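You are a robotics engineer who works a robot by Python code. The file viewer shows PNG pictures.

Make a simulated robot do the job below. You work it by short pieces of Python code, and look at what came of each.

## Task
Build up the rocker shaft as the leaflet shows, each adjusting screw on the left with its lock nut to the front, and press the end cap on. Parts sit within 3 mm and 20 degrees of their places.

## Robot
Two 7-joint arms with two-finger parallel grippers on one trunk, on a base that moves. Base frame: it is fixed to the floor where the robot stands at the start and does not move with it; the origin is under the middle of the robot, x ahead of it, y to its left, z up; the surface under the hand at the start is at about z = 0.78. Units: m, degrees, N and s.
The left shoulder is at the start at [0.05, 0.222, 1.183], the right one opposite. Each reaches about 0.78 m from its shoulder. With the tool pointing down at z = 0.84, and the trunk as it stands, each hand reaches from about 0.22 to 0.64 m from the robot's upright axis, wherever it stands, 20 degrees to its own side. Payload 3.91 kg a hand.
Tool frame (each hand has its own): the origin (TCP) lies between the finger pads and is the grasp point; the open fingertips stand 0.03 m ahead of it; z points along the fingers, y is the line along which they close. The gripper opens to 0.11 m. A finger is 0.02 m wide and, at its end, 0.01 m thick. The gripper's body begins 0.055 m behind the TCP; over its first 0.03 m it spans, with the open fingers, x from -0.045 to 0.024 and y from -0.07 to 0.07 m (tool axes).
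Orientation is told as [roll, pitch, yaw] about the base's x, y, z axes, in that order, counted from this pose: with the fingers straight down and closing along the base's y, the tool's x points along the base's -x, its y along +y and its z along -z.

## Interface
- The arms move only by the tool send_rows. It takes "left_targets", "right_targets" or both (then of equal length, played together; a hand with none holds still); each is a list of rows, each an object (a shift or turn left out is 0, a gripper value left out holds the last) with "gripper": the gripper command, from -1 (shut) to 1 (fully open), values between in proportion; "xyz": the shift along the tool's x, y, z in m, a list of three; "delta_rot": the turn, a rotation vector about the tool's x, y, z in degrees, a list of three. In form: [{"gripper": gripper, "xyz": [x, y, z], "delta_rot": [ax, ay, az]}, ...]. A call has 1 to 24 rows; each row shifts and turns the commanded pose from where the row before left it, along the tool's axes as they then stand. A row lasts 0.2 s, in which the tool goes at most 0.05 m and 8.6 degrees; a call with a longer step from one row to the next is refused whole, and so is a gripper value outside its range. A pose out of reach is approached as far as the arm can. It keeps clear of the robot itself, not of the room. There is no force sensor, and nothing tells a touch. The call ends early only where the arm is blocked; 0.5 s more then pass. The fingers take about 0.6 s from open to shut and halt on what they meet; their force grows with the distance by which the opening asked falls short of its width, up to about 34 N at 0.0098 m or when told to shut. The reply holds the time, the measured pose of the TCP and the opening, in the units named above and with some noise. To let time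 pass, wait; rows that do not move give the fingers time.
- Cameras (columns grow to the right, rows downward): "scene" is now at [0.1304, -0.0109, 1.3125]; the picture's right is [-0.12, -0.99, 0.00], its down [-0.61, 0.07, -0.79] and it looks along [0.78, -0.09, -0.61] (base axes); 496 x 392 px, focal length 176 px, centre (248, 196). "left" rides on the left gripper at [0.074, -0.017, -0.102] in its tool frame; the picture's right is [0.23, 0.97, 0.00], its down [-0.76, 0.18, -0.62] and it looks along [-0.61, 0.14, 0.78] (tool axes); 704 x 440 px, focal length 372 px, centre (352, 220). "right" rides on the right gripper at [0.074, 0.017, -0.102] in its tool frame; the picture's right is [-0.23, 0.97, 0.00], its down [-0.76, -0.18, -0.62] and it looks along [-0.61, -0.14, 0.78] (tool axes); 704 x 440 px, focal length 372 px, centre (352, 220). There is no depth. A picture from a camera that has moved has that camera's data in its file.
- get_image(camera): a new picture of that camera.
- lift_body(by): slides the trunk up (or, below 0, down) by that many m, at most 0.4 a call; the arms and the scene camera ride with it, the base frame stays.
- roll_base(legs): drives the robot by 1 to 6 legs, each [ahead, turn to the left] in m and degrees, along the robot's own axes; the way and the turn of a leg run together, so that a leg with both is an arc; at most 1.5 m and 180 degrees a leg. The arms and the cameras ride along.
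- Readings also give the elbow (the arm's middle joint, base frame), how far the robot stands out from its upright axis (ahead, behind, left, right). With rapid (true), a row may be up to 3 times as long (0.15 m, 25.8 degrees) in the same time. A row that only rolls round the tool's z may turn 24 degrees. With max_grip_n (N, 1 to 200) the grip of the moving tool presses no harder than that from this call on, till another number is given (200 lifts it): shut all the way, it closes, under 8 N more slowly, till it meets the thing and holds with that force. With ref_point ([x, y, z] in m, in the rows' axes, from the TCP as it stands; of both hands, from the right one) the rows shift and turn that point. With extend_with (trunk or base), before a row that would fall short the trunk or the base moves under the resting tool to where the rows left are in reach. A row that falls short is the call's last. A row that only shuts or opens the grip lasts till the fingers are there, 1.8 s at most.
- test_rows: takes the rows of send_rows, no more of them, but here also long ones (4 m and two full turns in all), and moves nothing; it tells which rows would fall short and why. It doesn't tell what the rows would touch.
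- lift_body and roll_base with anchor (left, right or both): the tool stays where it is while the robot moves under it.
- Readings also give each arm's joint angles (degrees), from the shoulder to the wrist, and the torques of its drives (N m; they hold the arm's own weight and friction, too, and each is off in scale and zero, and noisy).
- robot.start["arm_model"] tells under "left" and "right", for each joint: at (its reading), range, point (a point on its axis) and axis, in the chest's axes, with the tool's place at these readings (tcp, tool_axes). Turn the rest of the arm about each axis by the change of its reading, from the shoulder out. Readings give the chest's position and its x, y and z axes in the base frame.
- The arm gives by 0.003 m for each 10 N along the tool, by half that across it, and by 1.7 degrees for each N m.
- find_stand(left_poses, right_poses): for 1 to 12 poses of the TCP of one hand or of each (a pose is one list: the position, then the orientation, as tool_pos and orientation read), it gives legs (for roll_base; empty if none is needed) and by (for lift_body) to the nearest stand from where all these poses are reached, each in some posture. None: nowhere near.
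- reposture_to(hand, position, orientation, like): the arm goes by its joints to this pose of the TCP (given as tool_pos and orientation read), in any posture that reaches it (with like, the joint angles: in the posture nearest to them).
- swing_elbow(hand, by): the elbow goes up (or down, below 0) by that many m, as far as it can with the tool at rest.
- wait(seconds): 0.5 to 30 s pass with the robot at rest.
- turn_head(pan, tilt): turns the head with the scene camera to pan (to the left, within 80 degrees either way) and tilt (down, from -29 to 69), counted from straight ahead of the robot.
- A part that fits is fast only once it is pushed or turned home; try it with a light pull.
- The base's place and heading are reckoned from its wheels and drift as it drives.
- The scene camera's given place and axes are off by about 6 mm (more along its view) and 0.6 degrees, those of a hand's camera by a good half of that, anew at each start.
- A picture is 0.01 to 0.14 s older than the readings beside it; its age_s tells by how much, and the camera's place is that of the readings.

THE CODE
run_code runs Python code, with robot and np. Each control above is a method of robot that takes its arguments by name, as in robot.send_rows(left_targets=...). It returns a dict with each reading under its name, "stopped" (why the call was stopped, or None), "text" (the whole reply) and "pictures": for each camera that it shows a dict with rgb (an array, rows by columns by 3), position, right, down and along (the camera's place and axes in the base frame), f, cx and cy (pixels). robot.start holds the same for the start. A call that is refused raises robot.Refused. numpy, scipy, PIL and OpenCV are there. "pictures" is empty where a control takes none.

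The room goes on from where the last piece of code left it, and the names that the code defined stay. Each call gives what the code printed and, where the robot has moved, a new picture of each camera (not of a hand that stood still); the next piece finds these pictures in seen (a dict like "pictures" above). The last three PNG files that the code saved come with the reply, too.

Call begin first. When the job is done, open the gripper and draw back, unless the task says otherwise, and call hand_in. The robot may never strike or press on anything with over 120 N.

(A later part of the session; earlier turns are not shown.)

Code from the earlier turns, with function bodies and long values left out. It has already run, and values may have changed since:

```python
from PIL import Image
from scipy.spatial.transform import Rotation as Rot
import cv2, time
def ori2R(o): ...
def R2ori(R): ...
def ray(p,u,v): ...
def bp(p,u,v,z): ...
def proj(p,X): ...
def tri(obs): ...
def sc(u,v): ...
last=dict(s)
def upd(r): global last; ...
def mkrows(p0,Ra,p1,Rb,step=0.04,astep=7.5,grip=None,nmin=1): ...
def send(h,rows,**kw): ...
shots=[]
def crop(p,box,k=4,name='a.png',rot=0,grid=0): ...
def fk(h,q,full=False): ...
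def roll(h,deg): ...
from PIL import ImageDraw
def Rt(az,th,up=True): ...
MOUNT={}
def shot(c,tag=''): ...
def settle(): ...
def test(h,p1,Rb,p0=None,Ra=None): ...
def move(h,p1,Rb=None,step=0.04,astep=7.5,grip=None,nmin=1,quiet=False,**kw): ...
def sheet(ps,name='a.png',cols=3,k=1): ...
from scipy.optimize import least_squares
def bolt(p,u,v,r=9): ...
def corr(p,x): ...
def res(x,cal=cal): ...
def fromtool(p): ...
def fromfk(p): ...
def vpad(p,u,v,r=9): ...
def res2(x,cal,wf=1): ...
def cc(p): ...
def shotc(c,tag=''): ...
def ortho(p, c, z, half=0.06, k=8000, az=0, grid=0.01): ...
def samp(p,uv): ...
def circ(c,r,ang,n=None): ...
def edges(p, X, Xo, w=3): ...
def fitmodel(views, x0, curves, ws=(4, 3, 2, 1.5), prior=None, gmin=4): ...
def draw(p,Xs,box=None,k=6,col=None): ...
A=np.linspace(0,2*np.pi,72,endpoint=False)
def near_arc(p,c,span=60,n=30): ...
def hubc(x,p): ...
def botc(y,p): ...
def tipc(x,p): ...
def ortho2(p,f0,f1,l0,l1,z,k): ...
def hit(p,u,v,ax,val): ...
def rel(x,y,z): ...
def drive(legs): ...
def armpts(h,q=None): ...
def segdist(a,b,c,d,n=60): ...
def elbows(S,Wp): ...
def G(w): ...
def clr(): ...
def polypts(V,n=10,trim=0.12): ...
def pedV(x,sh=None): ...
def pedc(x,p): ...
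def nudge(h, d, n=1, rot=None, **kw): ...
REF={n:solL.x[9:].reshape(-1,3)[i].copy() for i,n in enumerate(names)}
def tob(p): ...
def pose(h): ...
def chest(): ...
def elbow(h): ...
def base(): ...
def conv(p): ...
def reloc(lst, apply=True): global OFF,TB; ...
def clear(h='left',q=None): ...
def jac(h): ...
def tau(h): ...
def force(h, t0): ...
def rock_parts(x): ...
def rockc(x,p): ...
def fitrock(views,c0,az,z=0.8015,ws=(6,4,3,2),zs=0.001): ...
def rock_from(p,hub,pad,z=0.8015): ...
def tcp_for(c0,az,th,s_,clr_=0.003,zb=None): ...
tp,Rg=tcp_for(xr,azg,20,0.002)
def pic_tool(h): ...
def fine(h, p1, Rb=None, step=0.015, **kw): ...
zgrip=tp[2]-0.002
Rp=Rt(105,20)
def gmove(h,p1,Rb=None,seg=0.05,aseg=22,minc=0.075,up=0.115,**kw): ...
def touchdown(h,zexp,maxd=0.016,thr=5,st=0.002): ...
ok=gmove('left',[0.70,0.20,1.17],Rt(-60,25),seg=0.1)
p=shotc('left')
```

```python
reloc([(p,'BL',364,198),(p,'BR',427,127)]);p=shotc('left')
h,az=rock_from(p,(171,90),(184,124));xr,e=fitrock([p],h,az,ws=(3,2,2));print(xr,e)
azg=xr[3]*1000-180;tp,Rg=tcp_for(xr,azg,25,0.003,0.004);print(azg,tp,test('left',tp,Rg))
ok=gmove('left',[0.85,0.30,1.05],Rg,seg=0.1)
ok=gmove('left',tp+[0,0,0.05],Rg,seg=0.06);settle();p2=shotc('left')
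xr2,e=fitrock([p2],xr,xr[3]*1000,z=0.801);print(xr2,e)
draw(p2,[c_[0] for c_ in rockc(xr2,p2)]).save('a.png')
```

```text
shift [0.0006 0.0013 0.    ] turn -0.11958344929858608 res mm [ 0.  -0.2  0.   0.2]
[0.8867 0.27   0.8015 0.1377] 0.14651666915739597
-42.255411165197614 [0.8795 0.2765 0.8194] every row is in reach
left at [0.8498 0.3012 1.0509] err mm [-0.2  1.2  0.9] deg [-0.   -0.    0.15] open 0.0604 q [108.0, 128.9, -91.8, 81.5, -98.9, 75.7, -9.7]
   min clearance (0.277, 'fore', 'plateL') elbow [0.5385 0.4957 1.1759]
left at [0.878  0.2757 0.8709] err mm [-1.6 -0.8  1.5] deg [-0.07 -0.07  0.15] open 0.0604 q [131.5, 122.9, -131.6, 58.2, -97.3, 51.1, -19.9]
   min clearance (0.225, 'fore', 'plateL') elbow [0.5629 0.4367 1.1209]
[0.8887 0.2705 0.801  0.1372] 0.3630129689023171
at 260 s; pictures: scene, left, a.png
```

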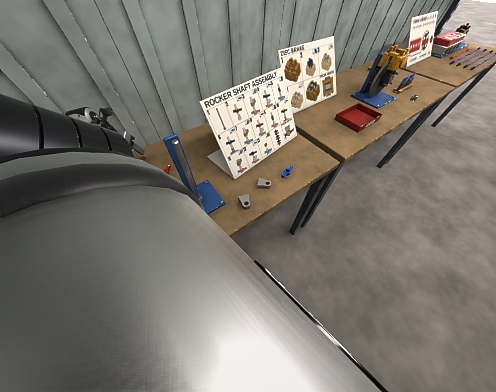

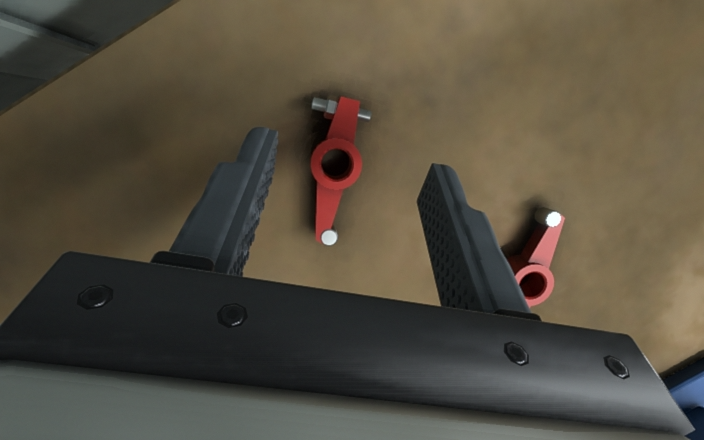

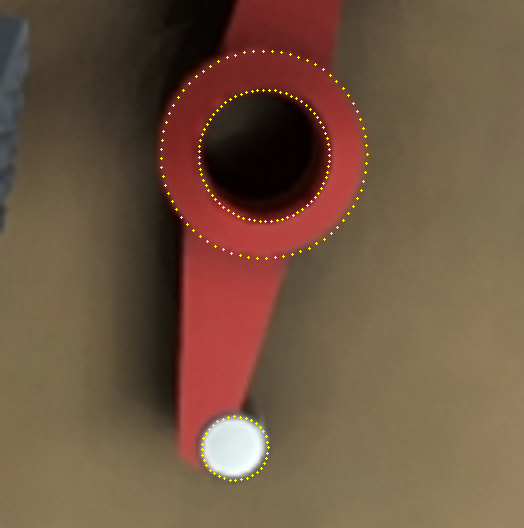

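```python
azg=xr2[3]*1000-180;tp,Rg=tcp_for(xr2,azg,25,0.003,0.003)
fine('left',tp+[0,0,0.012],Rg);fine('left',tp,Rg);print(clear())
send('left',[{'gripper':G(0.036)}])
send('left',[{'gripper':-1}],max_grip_n=20);settle();print(last['left_opening']);zgrip=pic_tool('left')[0][2]
nudge('left',[0,0,0.03],3);print(last['left_opening'])
ok=gmove('left',[0.84,0.29,1.10],Rg,seg=0.12)
ok=gmove('left',[0.62,0.10,1.19],Rt(-100,15),seg=0.12)
ok=gmove('left',rel(0.40,0.25,1.19),Rt(-140,10),seg=0.12)
print(last['stands out'],pose('right')[0],elbow('right'))
```

```text
fine: pic err [-0.4  0.3 -0.1] reading err [ 0.7  0.9 -0.7] deg [0.05 0.08 0.12]
fine: pic err [-0.1 -1.8 -0.8] reading err [-2.  -0.4 -0.1] deg [ 0.02 -0.02 -0.34]
(0.207, 'fore', 'plateL')
0.0266
0.0266
left at [0.8405 0.2888 1.1023] err mm [ 0.5 -1.2  2.3] deg [ 0.13 -0.12 -0.27] open 0.0266 q [111.0, 126.5, -83.6, 83.8, -102.4, 86.7, -7.9]
   min clearance (0.238, 'fore', 'plateL') elbow [0.5476 0.4802 1.1756]
left at [0.6203 0.0977 1.1886] err mm [ 0.3 -2.3 -1.4] deg [ 0.2  -0.04 -0.31] open 0.0266 q [102.7, 104.2, -70.8, 110.5, -78.2, 106.0, -10.0]
   min clearance (0.249, 'fore', 'plateL') elbow [0.6045 0.3925 1.2227]
left at [ 0.41   -0.0539  1.1907] err mm [2.8 0.3 0.7] deg [ 0.06 -0.08  0.19] open 0.0266 q [97.8, 61.3, -71.7, 109.6, -76.0, 102.4, -7.2]
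   min clearance (0.198, 'upper', 'plateL') elbow [0.5976 0.1754 1.266 ]
[0.471, 0.293, 0.543, 0.548] [-0.0832 -0.1486  1.2275] [-0.3539  0.0911  1.3559]
at 275 s; pictures: scene, left
```

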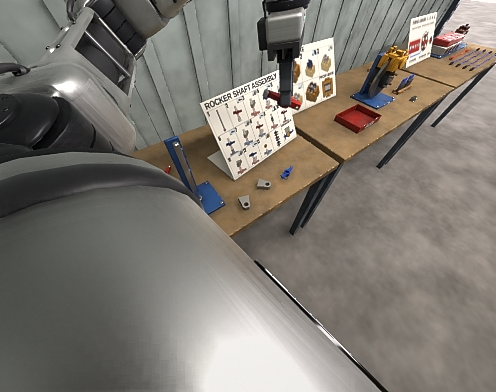

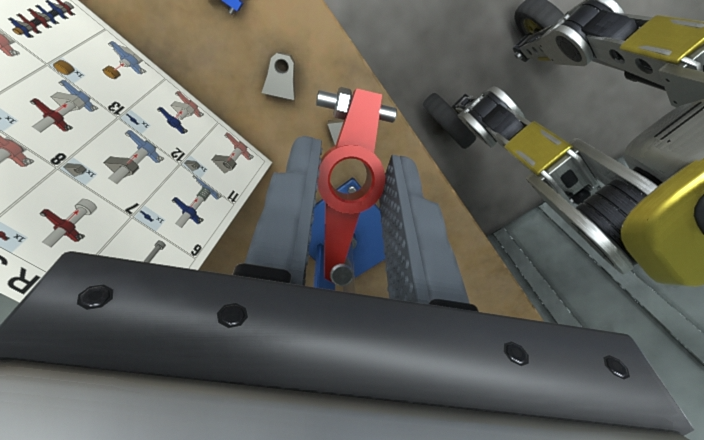

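```python
drive([[0,-87-base()[2]],[0.27,0]])
drive([[0,-base()[2]]])
upd(robot.turn_head(pan=15,tilt=45))
settle();p=shotc('left')
print(pose('left')[0],{n:proj(p,REF[n]) for n in('BL','BR','FL','FR')})
```

```text
stopped: None base [  0.1109   0.0458 -87.4085]
stopped: None base [0.1136 0.0413 2.1915]
[0.5054 0.3096 1.1904] {'BL': array([326.1033, -74.034 ]), 'BR': array([ 415.6246, -186.5723]), 'FL': array([395.8706,  13.3677]), 'FR': array([482.8053, -78.8582])}
at 283 s; pictures: scene, right, left
```

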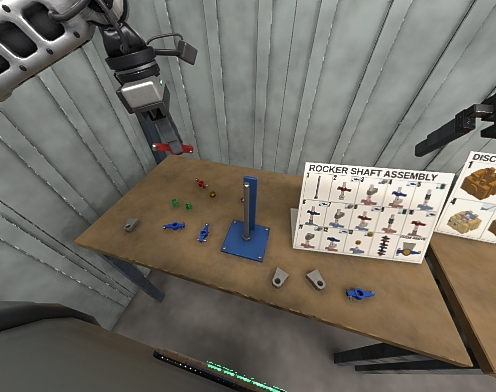

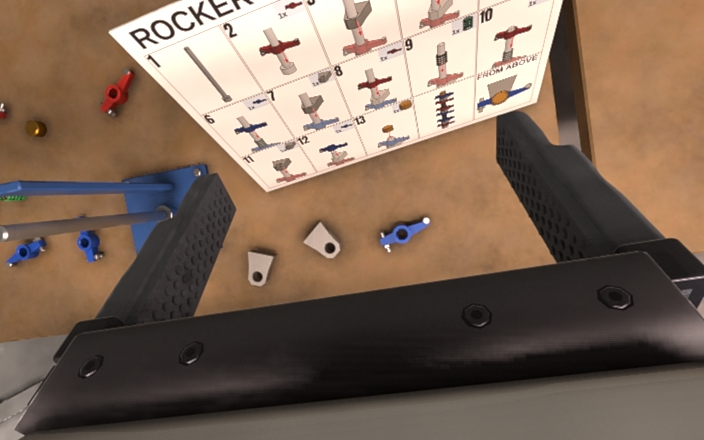

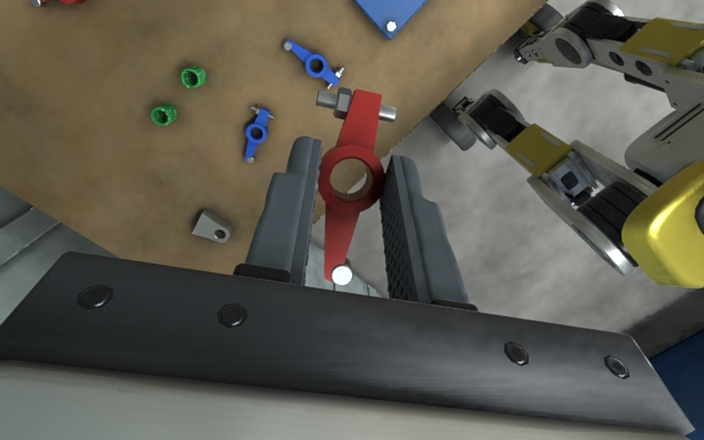

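```python
move('left',[0.56,0.32,1.10],Rt(-70,40));settle();p=shotc('left')
print({n:proj(p,REF[n]) for n in('BL','BR','FL','FR')})
print(test('left',[0.435,0.36,0.95],Rt(170,25)))
```

```text
left at [0.5592 0.3177 1.1021] err mm [-0.8 -2.3  2.1] deg [-0.12  0.04  0.13] open 0.0266 q [74.6, 71.0, -69.3, 101.4, -65.5, 68.0, -46.6]
{'BL': array([315.8059, 119.1177]), 'BR': array([369.4939,  29.4033]), 'FL': array([399.7909, 170.945 ]), 'FR': array([449.9368,  82.823 ])}
every row is in reach
at 286 s; pictures: scene, left
```

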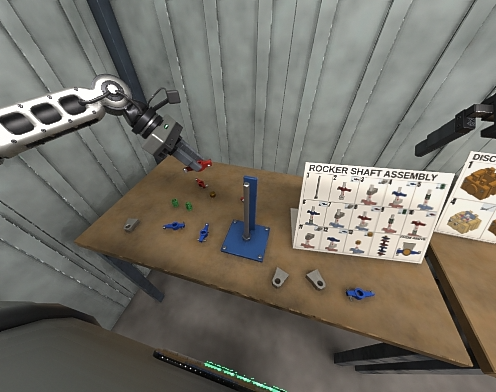

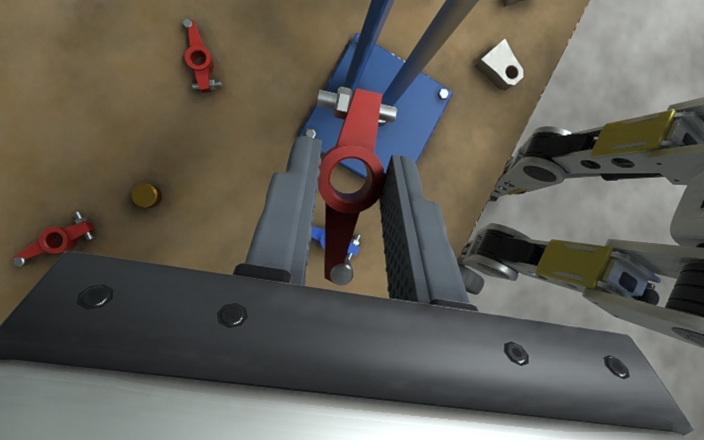

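```python
_b=bolt
bolt=lambda p,u,v:(u,v)
reloc([(p,'FR',443.5,94.3),(p,'BL',311,133.5)])
bolt=_b
Rp=Rt(170,25)
ok=gmove('left',[0.47,0.37,1.04],Rt(-130,20),seg=0.1)
if ok: ok=gmove('left',[0.445,0.36,0.92],Rp,seg=0.1)
if ok: ok=gmove('left',[0.445,0.36,zgrip+0.008],Rp)
if ok: print(touchdown('left',zgrip),zgrip)
```

```text
shift [ 0.0019 -0.017   0.    ] turn -1.0509940500307449 res mm [ 0.6  0.7 -0.6 -0.7]
left at [0.4699 0.3705 1.0375] err mm [-0.1  0.5 -2.5] deg [-0.54  0.45  0.04] open 0.0266 q [71.0, 73.5, -71.3, 103.4, -74.8, 95.8, -100.7]
   min clearance (0.303, 'fore', 'plateL') elbow [0.2486 0.5379 1.2079]
left at [0.4454 0.3587 0.9188] err mm [ 0.4 -1.3 -1.2] deg [ 0.14 -0.23 -0.14] open 0.0266 q [63.6, 60.7, -82.8, 100.8, -93.8, 98.6, -150.6]
   min clearance (0.191, 'fore', 'plateL') elbow [0.2966 0.5099 1.1646]
left at [0.4428 0.3601 0.8266] err mm [-2.2  0.1  1. ] deg [ 0.16 -0.13 -0.04] open 0.0266 q [55.1, 54.6, -86.4, 89.9, -100.0, 87.8, -154.4]
   min clearance (0.191, 'fore', 'plateL') elbow [0.3081 0.4927 1.1233]
  z 0.8220 lag -0.0 [-0.8 -0.4  0.5]
  z 0.8196 lag -0.5 [-1.5  0.6  2. ]
  z 0.8180 lag -0.1 [-0.3 -0.1  0.3]
  z 0.8179 lag 1.8 [-3.7  1.   8.5]
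True 0.8175534011405378
at 296 s; pictures: scene, left
```

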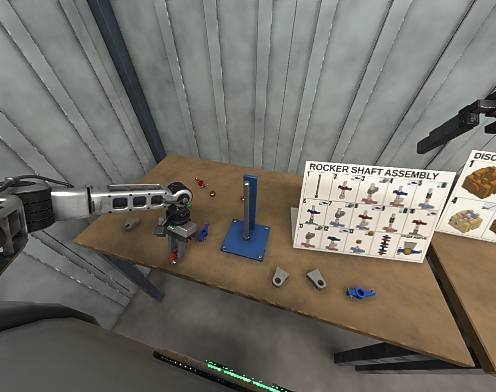

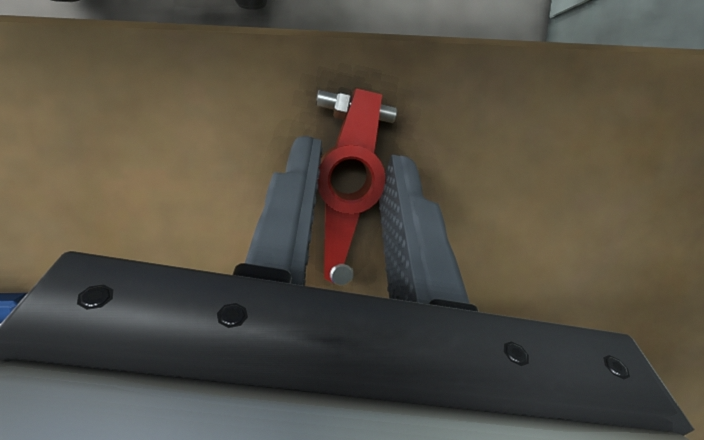

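```python
nudge('left',[0,0,0.002])
send('left',[{'gripper':G(0.06)}])
nudge('left',[0,0,0.06],3)
ok=gmove('left',[0.48,0.37,1.02],Rt(-120,25),seg=0.12)
ok=gmove('left',[0.56,0.26,1.14],Rt(-90,50),seg=0.12)
move('right',rel(0.40,-0.27,1.26),Rt(10,45))
r=upd(robot.lift_body(by=-0.08));print(r['stopped'],chest()[0],pose('left')[0],pose('right')[0],base())
send('left',[{'gripper':G(0.027)}])
# right camera: find a pose looking level at the shaft top from the front right
for up in(True,False):
  for az,th in((45,85),(45,100),(50,50),(30,50)):
    R=Rt(az,th,up);look=R@(MOUNT['right'][1]@np.array([0,-0.25,1.]));look/=np.linalg.norm(look)
    cam=np.array([0.56,0.2,1.07])-0.30*look;tp=cam-R@MOUNT['right'][0]
    print(up,az,th,'cam',cam,'tcp',tp,test('right',tp,R)[:200])
```

```text
left at [0.4786 0.3691 1.0204] err mm [-1.4 -0.9  0.4] deg [-0.13  0.18  0.1 ] open 0.0598 q [69.1, 73.5, -71.9, 99.6, -71.0, 91.7, -95.7]
   min clearance (0.214, 'fore', 'plateL') elbow [0.2492 0.5359 1.1985]
left at [0.56   0.261  1.1419] err mm [-0.   1.   1.9] deg [0.1  0.06 0.26] open 0.0598 q [75.9, 62.7, -65.0, 93.0, -52.0, 78.4, -62.2]
   min clearance (0.307, 'fore', 'plateL') elbow [0.3002 0.5153 1.2017]
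right at [ 0.5202 -0.2303  1.2617] err mm [ 1.7 -0.8  1.7] deg [-0.03  0.2   0.14] open 0.1101 q [148.3, 76.4, -113.9, 129.7, -90.3, 74.9, 45.8]
None [0.1113 0.0336 1.1508] [0.5606 0.2605 1.0626] [ 0.5202 -0.2299  1.1806] [0.1132 0.0325 1.1405]
True 45 85 cam [ 0.3952 -0.0047  1.2147] tcp [0.4523 0.0737 1.1303] right hand would fall short: row 2, 3, 4 (row 2: joint 4 at its end (1 is at the shoulder); short by 0.057 m and 10.0 degrees; the last pose is in reach with the trunk moved by -0.1 m; with extend_wit
True 45 100 cam [ 0.375  -0.0249  1.1421] tcp [0.4453 0.0666 1.0854] right hand would fall short: row 2, 3, 4, 5 (row 2: joint 4 at its end (1 is at the shoulder); short by 0.055 m and 10.0 degrees; the last pose is in reach with the trunk moved by 0.05 m; with extend_
True 50 50 cam [0.4974 0.0815 1.3384] tcp [0.5052 0.1142 1.2143] every row is in reach
True 30 50 cam [0.4606 0.11   1.3384] tcp [0.4791 0.1381 1.2143] every row is in reach
False 45 85 cam [0.3403 0.0203 0.9729] tcp [0.4281 0.0867 1.0394] right hand would fall short: row 7, 8, 9, 10, 11, 12 (row 7: joint 4 at its end (1 is at the shoulder); short by 0.007 m and 3.0 degrees; the last pose is in reach with the trunk moved by 0.05 m; with
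False 45 100 cam [0.3649 0.0448 0.9031] tcp [0.4378 0.0965 0.9955] right hand would fall short: row 8, 9, 12 (row 8: joint 4, 7 at its end (1 is at the shoulder); short by 0.008 m and 4.0 degrees; another posture of the arm reaches the last pose; with extend_with the
False 50 50 cam [ 0.3538 -0.0018  1.1524] tcp [0.4473 0.0862 1.1444] right hand would fall short: row 9, 10, 11 (row 9: joint 1, 7 at its end (1 is at the shoulder); short by 0.005 m and 2.0 degrees; another posture of the arm reaches the last pose; with extend_with th
False 30 50 cam [0.2973 0.0809 1.1524] tcp [0.4152 0.1316 1.1444] right hand would fall short: row 7, 8, 9, 10, 11, 12 (row 7: joint 1, 7 at its end (1 is at the shoulder); short by 0.007 m and 3.0 degrees; another posture of the arm reaches the last pose; with exte
at 309 s; pictures: scene, right, left
```

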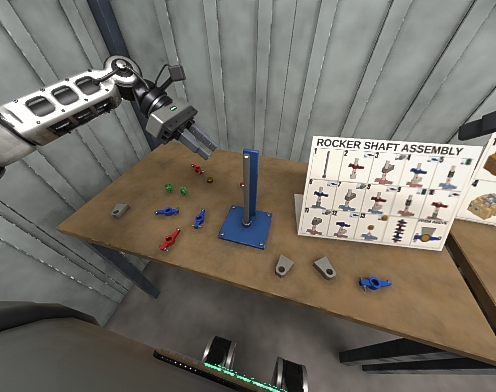

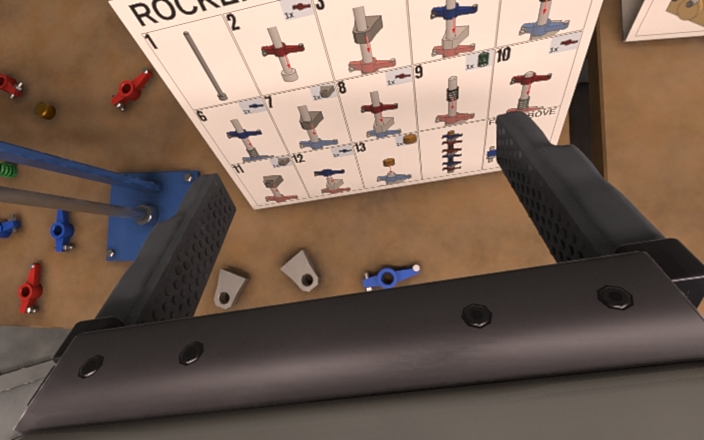

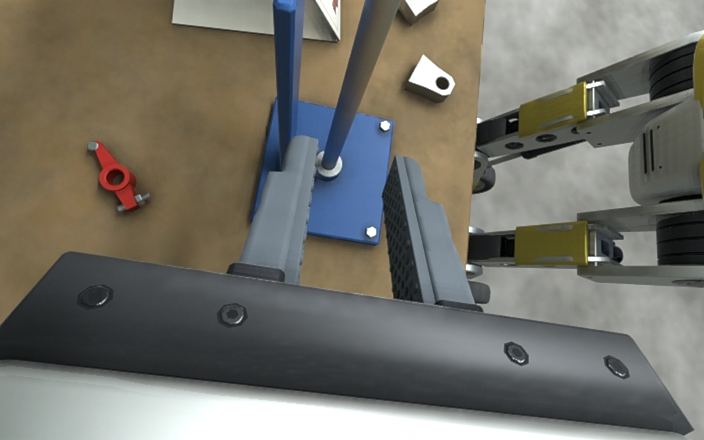

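```python
Ro=Rt(75,100);po=np.array([0.50,-0.04,1.09])
print(test('right',po,Ro))
ok=gmove('right',[0.52,-0.15,1.16],Rt(50,75),seg=0.1,up=0)
ok=gmove('right',po,Ro,seg=0.1,up=0)
ok=gmove('left',[0.55,0.25,1.13],Rt(-50,50),seg=0.1)
ok=gmove('left',[0.53,0.20,1.02+0.11],Rt(0,50),seg=0.1)
settle();pr=shotc('right');pl=shotc('left')
```

```text
every row is in reach
right at [ 0.5201 -0.1507  1.1616] err mm [ 0.1 -0.7  1.6] deg [-0.09  0.04 -0.06] open 0.1101 q [133.2, 88.9, -119.1, 133.8, -72.4, 24.9, -7.4]
   min clearance (0.388, 'fore', 'leaftop') elbow [ 0.1936 -0.4837  1.1617]
right at [ 0.4994 -0.041   1.0878] err mm [-0.6 -1.  -2.2] deg [ 0.12  0.06 -0.35] open 0.1101 q [60.5, 68.1, -77.5, 125.6, 27.1, 22.8, -133.9]
   min clearance (0.295, 'fore', 'leaftop') elbow [ 0.2823 -0.4535  1.0933]
left at [0.5488 0.2504 1.129 ] err mm [-1.2  0.4 -1. ] deg [-0.01  0.16 -0.21] open 0.0274 q [86.0, 73.6, -64.6, 118.6, -75.9, 59.7, -5.3]
   min clearance (0.283, 'fore', 'plateL') elbow [0.249  0.5382 1.1524]
left at [0.5295 0.201  1.1301] err mm [-0.5  1.   0.1] deg [-0.13 -0.3   0.09] open 0.0274 q [97.8, 50.8, -72.6, 136.1, -119.9, 95.6, 78.9]
   min clearance (0.265, 'fore', 'shaft') elbow [0.3507 0.478  1.1826]
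at 320 s; pictures: scene, right, left
```

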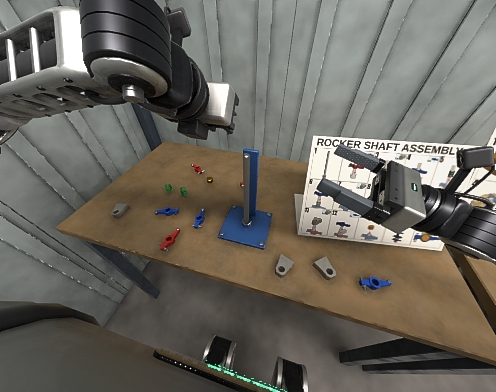

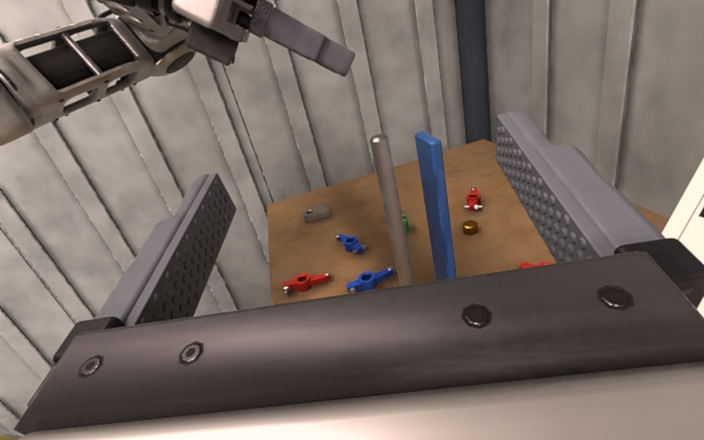

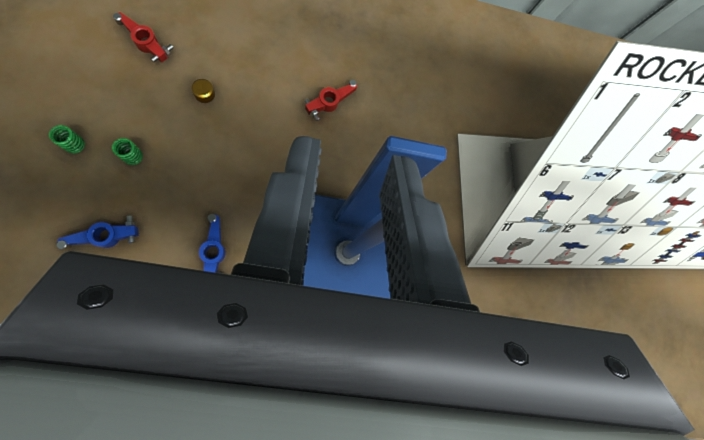

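```python
move('left',[0.57,0.23,1.11],Rt(0,50))
move('right',po+[0,0,0.04],Rt(85,122));settle();pr2=shotc('right');pl=shotc('left')
tl,Rl=pic_tool('left')
def plane_view(p,o,e1,e2,ra,rb,k=4000,grid=0.01):
    aa,bb=np.meshgrid(ra[0]+(np.arange(int((ra[1]-ra[0])*k))+.5)/k,rb[1]-(np.arange(int((rb[1]-rb[0])*k))+.5)/k)
    X=o+aa[...,None]*e1+bb[...,None]*e2;uv=proj(p,X.reshape(-1,3)).reshape(*aa.shape,2).astype(np.float32)-.5
    im=Image.fromarray(cv2.remap(p['rgb'],uv[...,0],uv[...,1],cv2.INTER_CUBIC));d=ImageDraw.Draw(im)
    for i in range(int(np.ceil(ra[0]/grid)),int(ra[1]/grid)+1):
        for j in range(int(np.ceil(rb[0]/grid)),int(rb[1]/grid)+1):
            x=(i*grid-ra[0])*k;y=(rb[1]-j*grid)*k;L=5 if i%5==0 and j%5==0 else 1
            d.line([(x-L,y),(x+L,y)],fill='yellow');d.line([(x,y-L),(x,y+L)],fill='yellow')
            if L==5: d.text((x+3,y+2),'%d,%d'%(round(i*grid*1000),round(j*grid*1000)),fill='cyan')
    return im
plane_view(pr2,tl,Rl[:,2],Rl[:,0],(-0.26,0.05),(-0.09,0.13),4500).save('a.png')
print(Rl.T@(pr2['position']-tl))
```

```text
left at [0.5698 0.2295 1.1087] err mm [-0.2 -0.5 -1.3] deg [0.26 0.5  0.05] open 0.0274 q [93.0, 55.5, -74.4, 130.1, -124.3, 87.2, 70.6]
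right at [ 0.5015 -0.039   1.1326] err mm [1.5 1.  2.6] deg [ 0.19 -0.12  0.51] open 0.1101 q [55.0, 58.3, -72.7, 115.4, 33.1, 45.8, -137.2]
[-0.0149  0.3968 -0.0693]
at 322 s; pictures: scene, right, left, a.png
```

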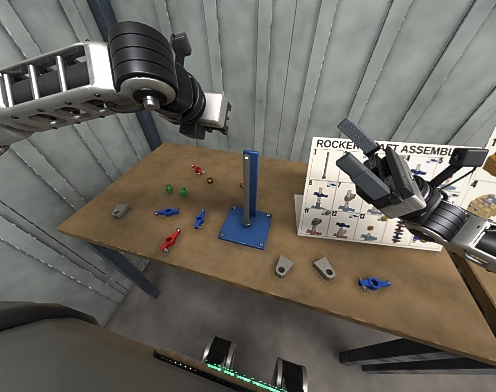

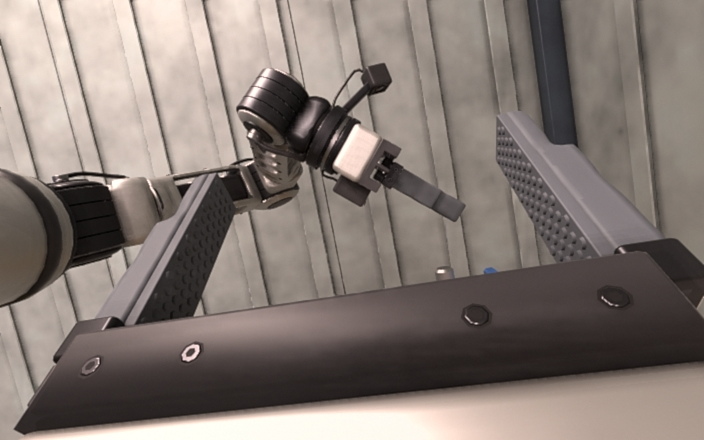

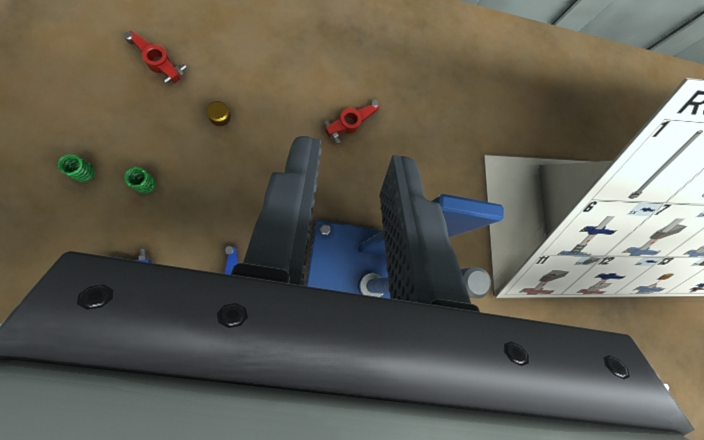

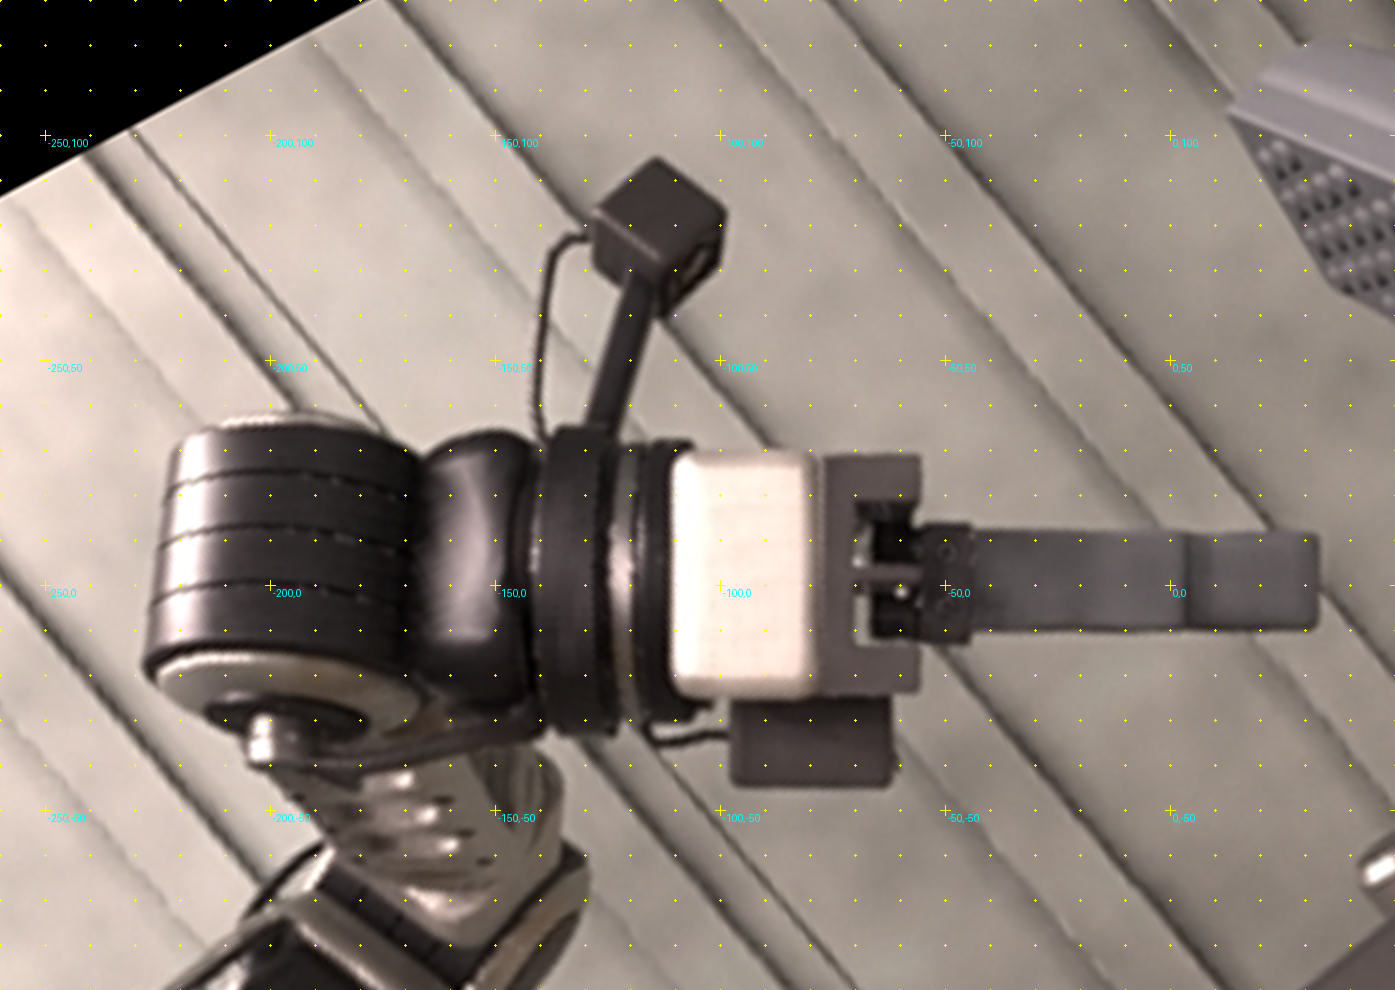

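```python
move('right',po,Ro)
TH=50
def tcp_axis(c0,az,zb,th=TH,s_=0.007,clr_=0.003): return tcp_for(c0,az,th,s_,clr_,zb)
SH=np.array([0.5606,0.1558,1.0595])
send('left',[{'gripper':1}])
sv=[]
for az,dz,back in((0,0.02,0.0),(0,0.02,0.03),(-45,0.03,0.02),(-90,0.02,0.0),(-90,0.02,0.03),(-90,0.06,0.07)):
    tp,R=tcp_axis(SH,az,SH[2]+dz);tp-=back*np.array([np.cos(np.radians(az)),np.sin(np.radians(az)),0])
    move('left',tp,R);settle();sv.append(shotc('left','tip'))
sheet(sv,'a.png',2)
for p in sv: print(proj(p,SH),{n:np.round(proj(p,REF[n])) for n in('BL','BR','FL','FR')})
```

```text
right at [ 0.5009 -0.0401  1.0889] err mm [ 0.9 -0.1 -1.1] deg [-0.29  0.06 -0.36] open 0.1101 q [60.0, 68.3, -76.9, 125.7, 25.6, 22.5, -132.6]
left at [0.5454 0.1525 1.1099] err mm [ 0.8 -3.3  0.5] deg [-0.13  0.1  -0.01] open 0.11 q [95.9, 39.7, -77.1, 131.3, -125.9, 97.6, 84.3]
left at [0.5152 0.1575 1.1095] err mm [0.6 1.7 0.1] deg [-0.13 -0.4   0.09] open 0.11 q [96.2, 40.7, -75.8, 137.8, -124.3, 101.3, 88.3]
left at [0.5359 0.1831 1.1182] err mm [ 0.7  1.9 -1.2] deg [ 0.03  0.39 -0.27] open 0.11 q [86.6, 65.3, -66.9, 128.2, -94.1, 59.2, 20.1]
left at [0.5597 0.1714 1.1089] err mm [-0.9 -0.4 -0.5] deg [-0.7  -0.32 -0.27] open 0.11 q [79.2, 51.9, -61.1, 98.0, -58.0, 74.9, -45.8]
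left at [0.5605 0.1999 1.1099] err mm [-0.1 -1.8  0.5] deg [ 0.4  -0.   -0.06] open 0.11 q [79.0, 54.7, -60.1, 96.0, -56.6, 78.5, -48.8]
left at [0.5613 0.2413 1.1481] err mm [ 0.7 -0.5 -1.3] deg [-0.2   0.32 -0.04] open 0.11 q [86.0, 57.2, -61.0, 89.8, -50.7, 85.9, -51.1]
[332.5226 207.463 ] {'BL': array([261., 199.]), 'BR': array([365., 217.]), 'FL': array([241., 299.]), 'FR': array([352., 314.])}
[351.1565 146.9641] {'BL': array([271., 175.]), 'BR': array([373., 194.]), 'FL': array([251., 271.]), 'FR': array([360., 288.])}
[345.246  167.9606] {'BL': array([240., 226.]), 'BR': array([327., 169.]), 'FL': array([298., 307.]), 'FR': array([382., 244.])}
[337.8718 206.1695] {'BL': array([249., 303.]), 'BR': array([271., 195.]), 'FL': array([351., 318.]), 'FR': array([366., 212.])}
[351.9936 150.8328] {'BL': array([257., 273.]), 'BR': array([278., 169.]), 'FL': array([356., 288.]), 'FR': array([371., 187.])}
[348.7726 110.7719] {'BL': array([262., 243.]), 'BR': array([281., 150.]), 'FL': array([353., 258.]), 'FR': array([366., 167.])}
at 334 s; pictures: scene, right, left, a.png
```

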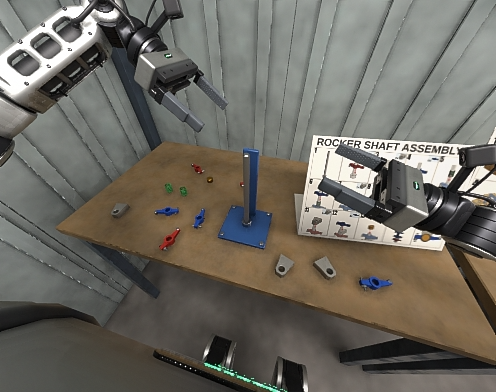

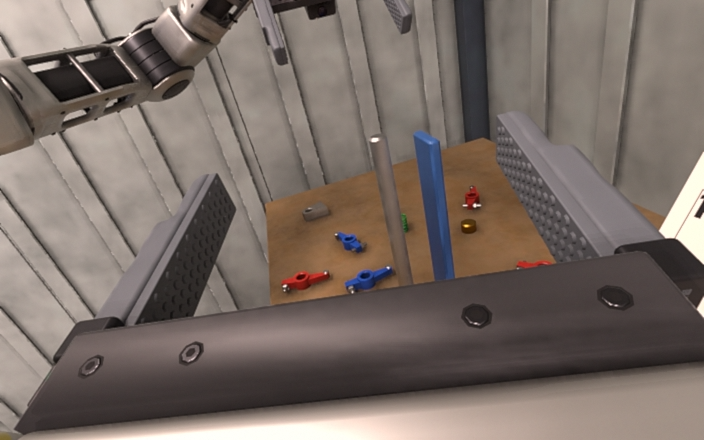

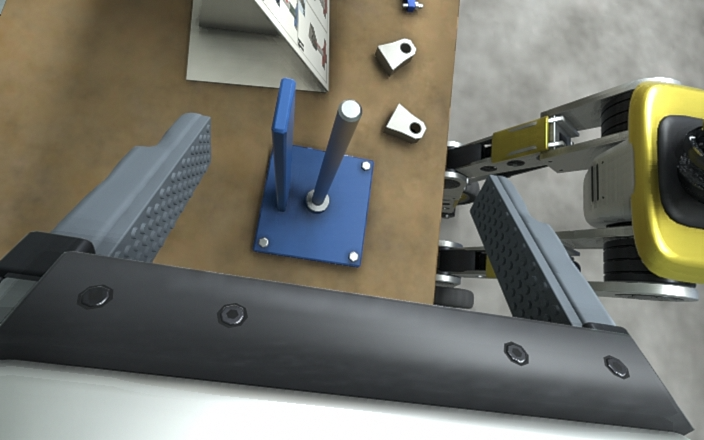

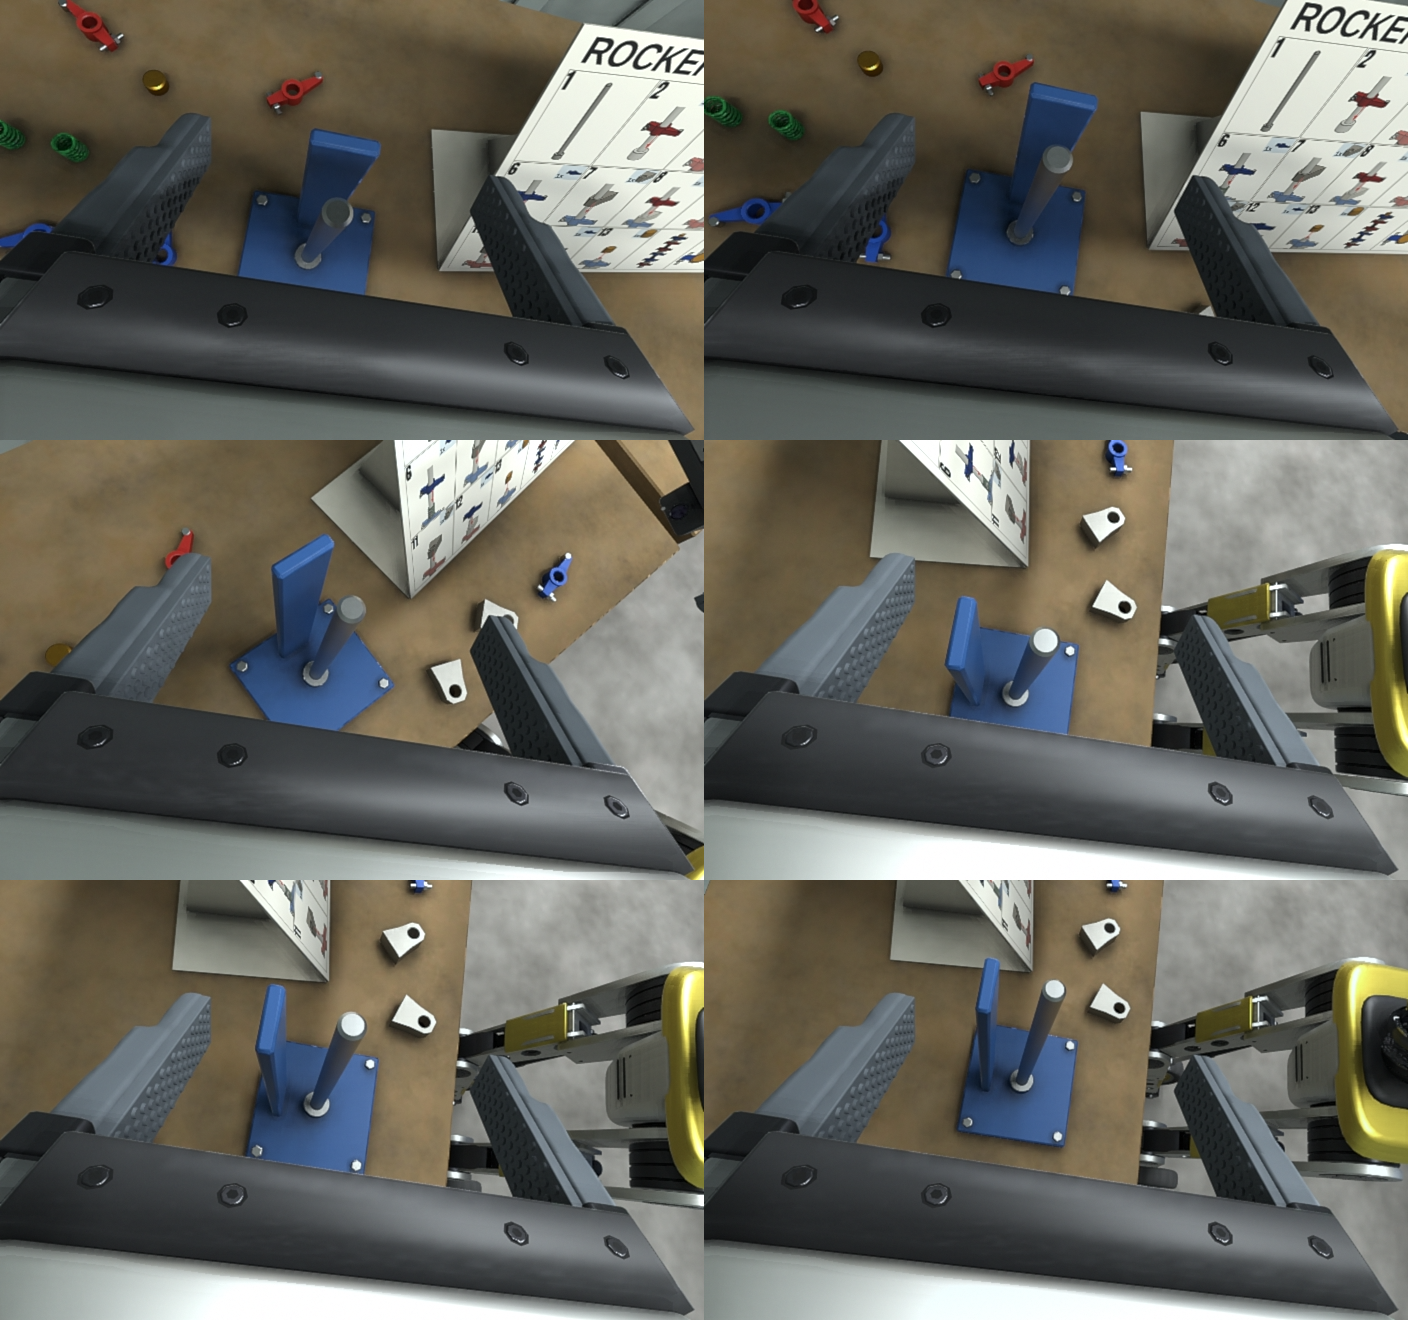

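```python
tips=[(338,212),(354,159),(352,168),(341,200),(352,144),(351,109)]
def tipc2(x,p):
    a=near_arc(p,x,130,44);c2=[x[0],x[1],x[2]-0.0018]
    return [(circ(x[:3],0.006,A),circ(x[:3],0.02,A)),(circ(c2,0.0079,a),circ(c2,0.02,a))]
def fittip(p,X0,z=None,ws=(4,3,2,1.5)):
    z=X0[2] if z is None else z
    return fitmodel([p],X0,tipc2,ws=ws,prior=lambda y:np.array([(y[2]-z)*1e5]),gmin=2)
T=[];ob=[]
for p,uv in zip(sv,tips):
    x_,e=fittip(p,bp(p,*uv,1.0595));T.append(x_);ob.append((p,*proj(p,x_)));print(x_,e)
X,e=tri(ob);print(X,e)
sheet([draw(p,[c_[0] for c_ in tipc2(t_,p)]).resize((500,500)) for p,t_ in zip(sv,T)],'a.png',3)
bl=[(0,'BL',261,200),(0,'BR',366,217),(1,'BL',271,178),(1,'BR',374,197),(2,'BL',243,226),(2,'FR',384,243),(3,'FR',366,210),(4,'BL',257,271),(4,'FR',370,184),(4,'FL',356,285),(5,'BL',264,242),(5,'FL',354,256),(5,'FR',366,165)]
for i,n,u,v in bl: print(i,n,(bp(sv[i],*bolt(sv[i],u,v,7),0.799)-REF[n])*1000)
```

```text
[0.559  0.1527 1.0595] 0.22149250020198857
[0.5555 0.1532 1.0595] 0.192651005079503
[0.5586 0.1527 1.0595] 0.1815639339232481
[0.5592 0.1526 1.0595] 0.15308079289378607
[0.5606 0.1525 1.0595] 0.07811426373682484
[0.5595 0.1543 1.0595] 0.0635690286818889
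[0.5591 0.1516 1.0548] [array([0.8, 2. ]), array([ 2.4, -2.7]), array([-0.5,  0.8]), array([-0.9,  0.3]), array([1.4, 2.3]), array([-0.2, -0.2])]
0 BL [-1.353  -1.6968  0.    ]
0 BR [-0.8394 -1.1737  0.    ]
1 BL [-4.407  -1.2331  0.    ]
1 BR [-3.7692 -1.0172  0.    ]
2 BL [-2.0483 -1.7866  0.    ]
2 FR [-1.0392 -2.7727  0.    ]
3 FR [-0.3846 -2.0885  0.    ]
4 BL [-0.0068 -2.7014  0.    ]
4 FR [ 0.8209 -3.3241  0.    ]
4 FL [-0.1555 -3.4864  0.    ]
5 BL [-1.7638 -1.9182  0.    ]
5 FL [-1.416  -2.6937  0.    ]
5 FR [-0.631  -2.4537  0.    ]
at 334 s; pictures: a.png
```

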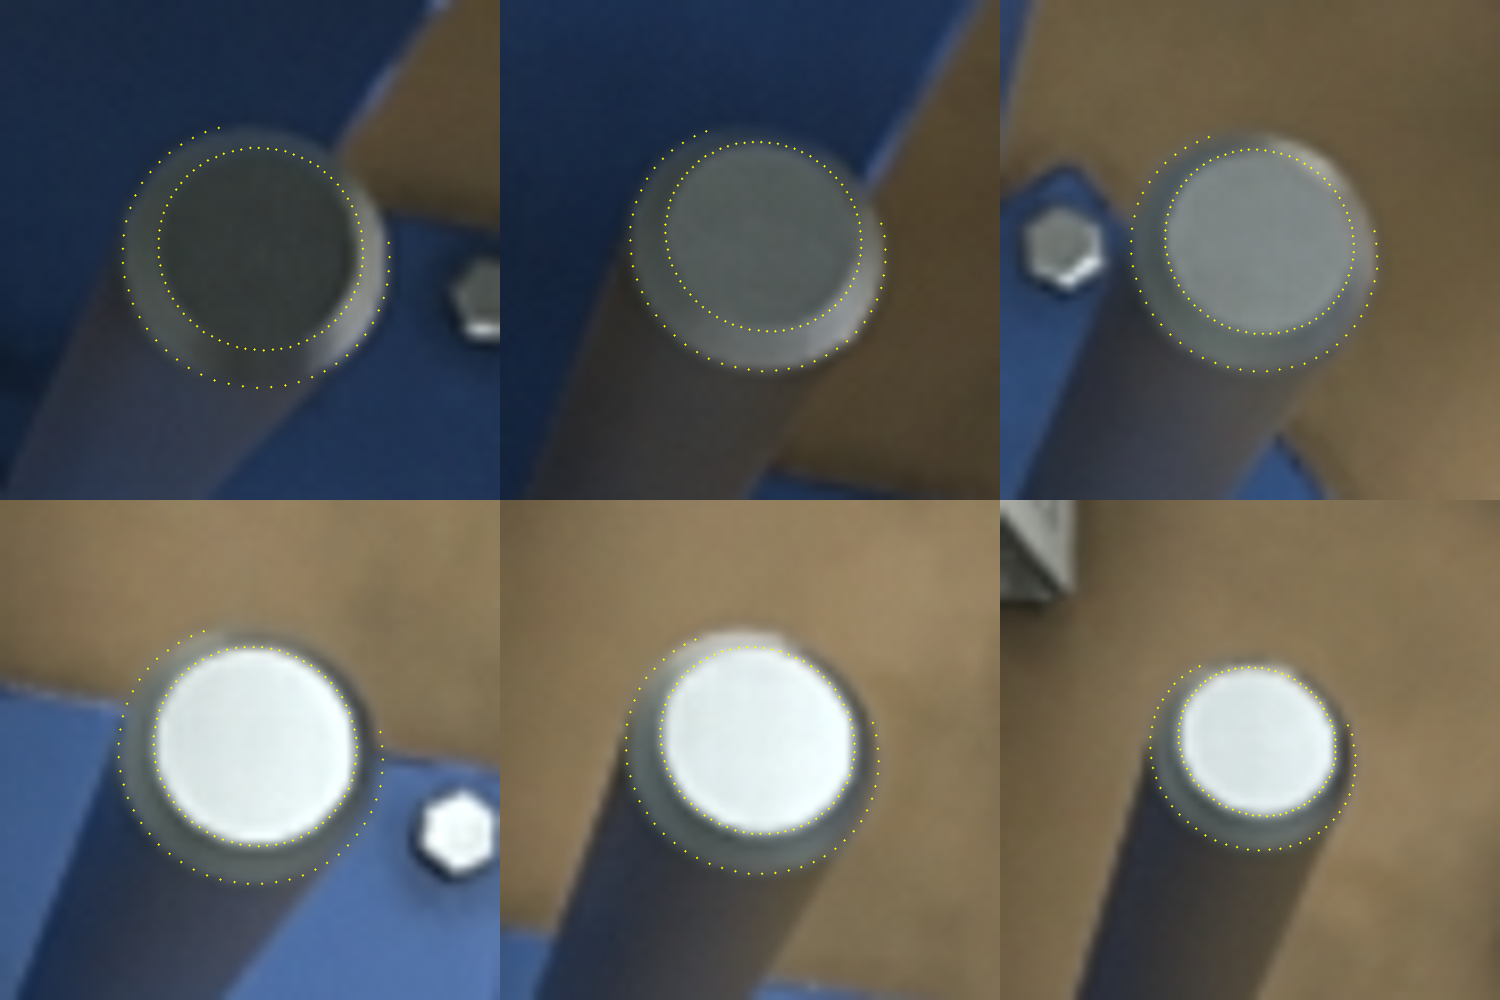

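```python
def vispose(p,tip,bolts,X_T,refs,wrot=0.002):
    # camera pose from landmarks; returns corrected picture
    def f(x):
        q=corr(p,x);r=[(proj(q,X_T)-tip)/0.2] if tip is not None else []
        r+=[(proj(q,refs[n])-uv)/0.3 for n,uv in bolts]
        return np.r_[np.ravel(r),x[:3]/0.002,x[3:]/wrot]
    so=least_squares(f,np.zeros(6),x_scale=0.001);return corr(p,so.x),so
XT=np.array([0.5592,0.1528,1.0585]);refs={n:REF[n]+[-0.001,-0.0022,0] for n in('BL','BR','FL','FR')}
for i,p in enumerate(sv):
    q,so=vispose(p,proj(p,T[i]),[(n,np.array(bolt(p,u,v,7))) for j,n,u,v in bl if j==i],XT,refs)
    raw=shots[p['id']];d0=p['position']-raw['position']
    print(i,'pic',np.round((p['position']-q['position'])*1000,1),'tool',np.round((fromtool(raw)['position']+d0-q['position'])*1000,1),'fk',np.round((fromfk(raw)['position']+d0-q['position'])*1000,1),'rot',np.round(np.degrees(so.x[3:]),2),'res',np.round(np.abs(so.fun[:-6]).max(),1),raw['chest'][0])
```

```text
0 pic [ 0.2 -0.8 -0.5] tool [-1.8 -1.3 -0. ] fk [-2.  -1.1  1.1] rot [-0.01  0.17  0.05] res 0.9 [0.1098 0.0339 1.1521]
1 pic [-3.  -0.2 -0.7] tool [-2.6 -0.8 -0.3] fk [-2.7 -1.1  0.1] rot [-0.04  0.13  0.05] res 0.9 [0.1099 0.0338 1.1521]
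2 pic [-0.6 -0.4  0.4] tool [-0.8 -0.2  1. ] fk [-0.8  0.7  0.5] rot [0.01 0.04 0.14] res 1.4 [0.111  0.0345 1.1564]
3 pic [-0.4 -0.7 -0.2] tool [-0.8  0.9 -0.4] fk [-0.3  0.8  0.5] rot [ 0.05  0.11 -0.  ] res 0.7 [0.111  0.0345 1.1564]
4 pic [ 1.  -0.7 -0.2] tool [-1.3 -0.6 -1.1] fk [ 0.   0.5 -0.9] rot [-0.05  0.03  0.14] res 1.0 [0.111  0.0345 1.1564]
5 pic [-0.   0.4 -1.7] tool [-0.6  0.4 -1.1] fk [-0.5  0.4 -1.1] rot [-0.08 -0.05  0.13] res 0.9 [0.1106 0.0335 1.1492]
at 334 s; pictures: none, as the robot has not moved
```

```python
svc=[vispose(p,proj(p,T[i]),[(n,np.array(bolt(p,u,v,7))) for j,n,u,v in bl if j==i],XT,refs)[0] for i,p in enumerate(sv)]
def platec(x,p):
    f0,f1,l0,l1,z=x
    return polypts([[f0,l0,z],[f0,l1,z],[f1,l1,z],[f1,l0,z]],12,0.2)
print(tri([(svc[0],379,143),(svc[2],331,96),(svc[3],271,158)]),tri([(svc[0],314,130),(svc[3],244,224),(svc[2],272,126)]))
def collc(x,p): return [(circ(x[:3],x[3],near_arc(p,x,80,40)),circ(x[:3],0.03,near_arc(p,x,80,40)))]
xc,e=fitmodel(svc[2:],[0.559,0.1525,0.812,0.012],collc,ws=(3,2,2),prior=lambda y:(y[:2]-[0.559,0.1525])*3000);print('collar',xc,e)
sheet([ortho(svc[i],(0.58,0.1528),1.0585,0.045,6000) for i in(0,1,3,4)]+[draw(svc[i],[collc(xc,svc[i])[0][0]]).resize((540,540)) for i in(4,5)],'a.png',3)
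```

```text
(array([0.5967, 0.1389, 1.0617]), [array([-2. ,  0.8]), array([ 1. , -0.7]), array([-1. , -0.9])]) (array([0.6045, 0.1711, 1.0462]), [array([ 0.3, -0.7]), array([-0.5,  1.2]), array([1.3, 0.4])])
collar [0.5594 0.1526 0.8111 0.0147] 0.12560959760909984
at 334 s; pictures: a.png
```

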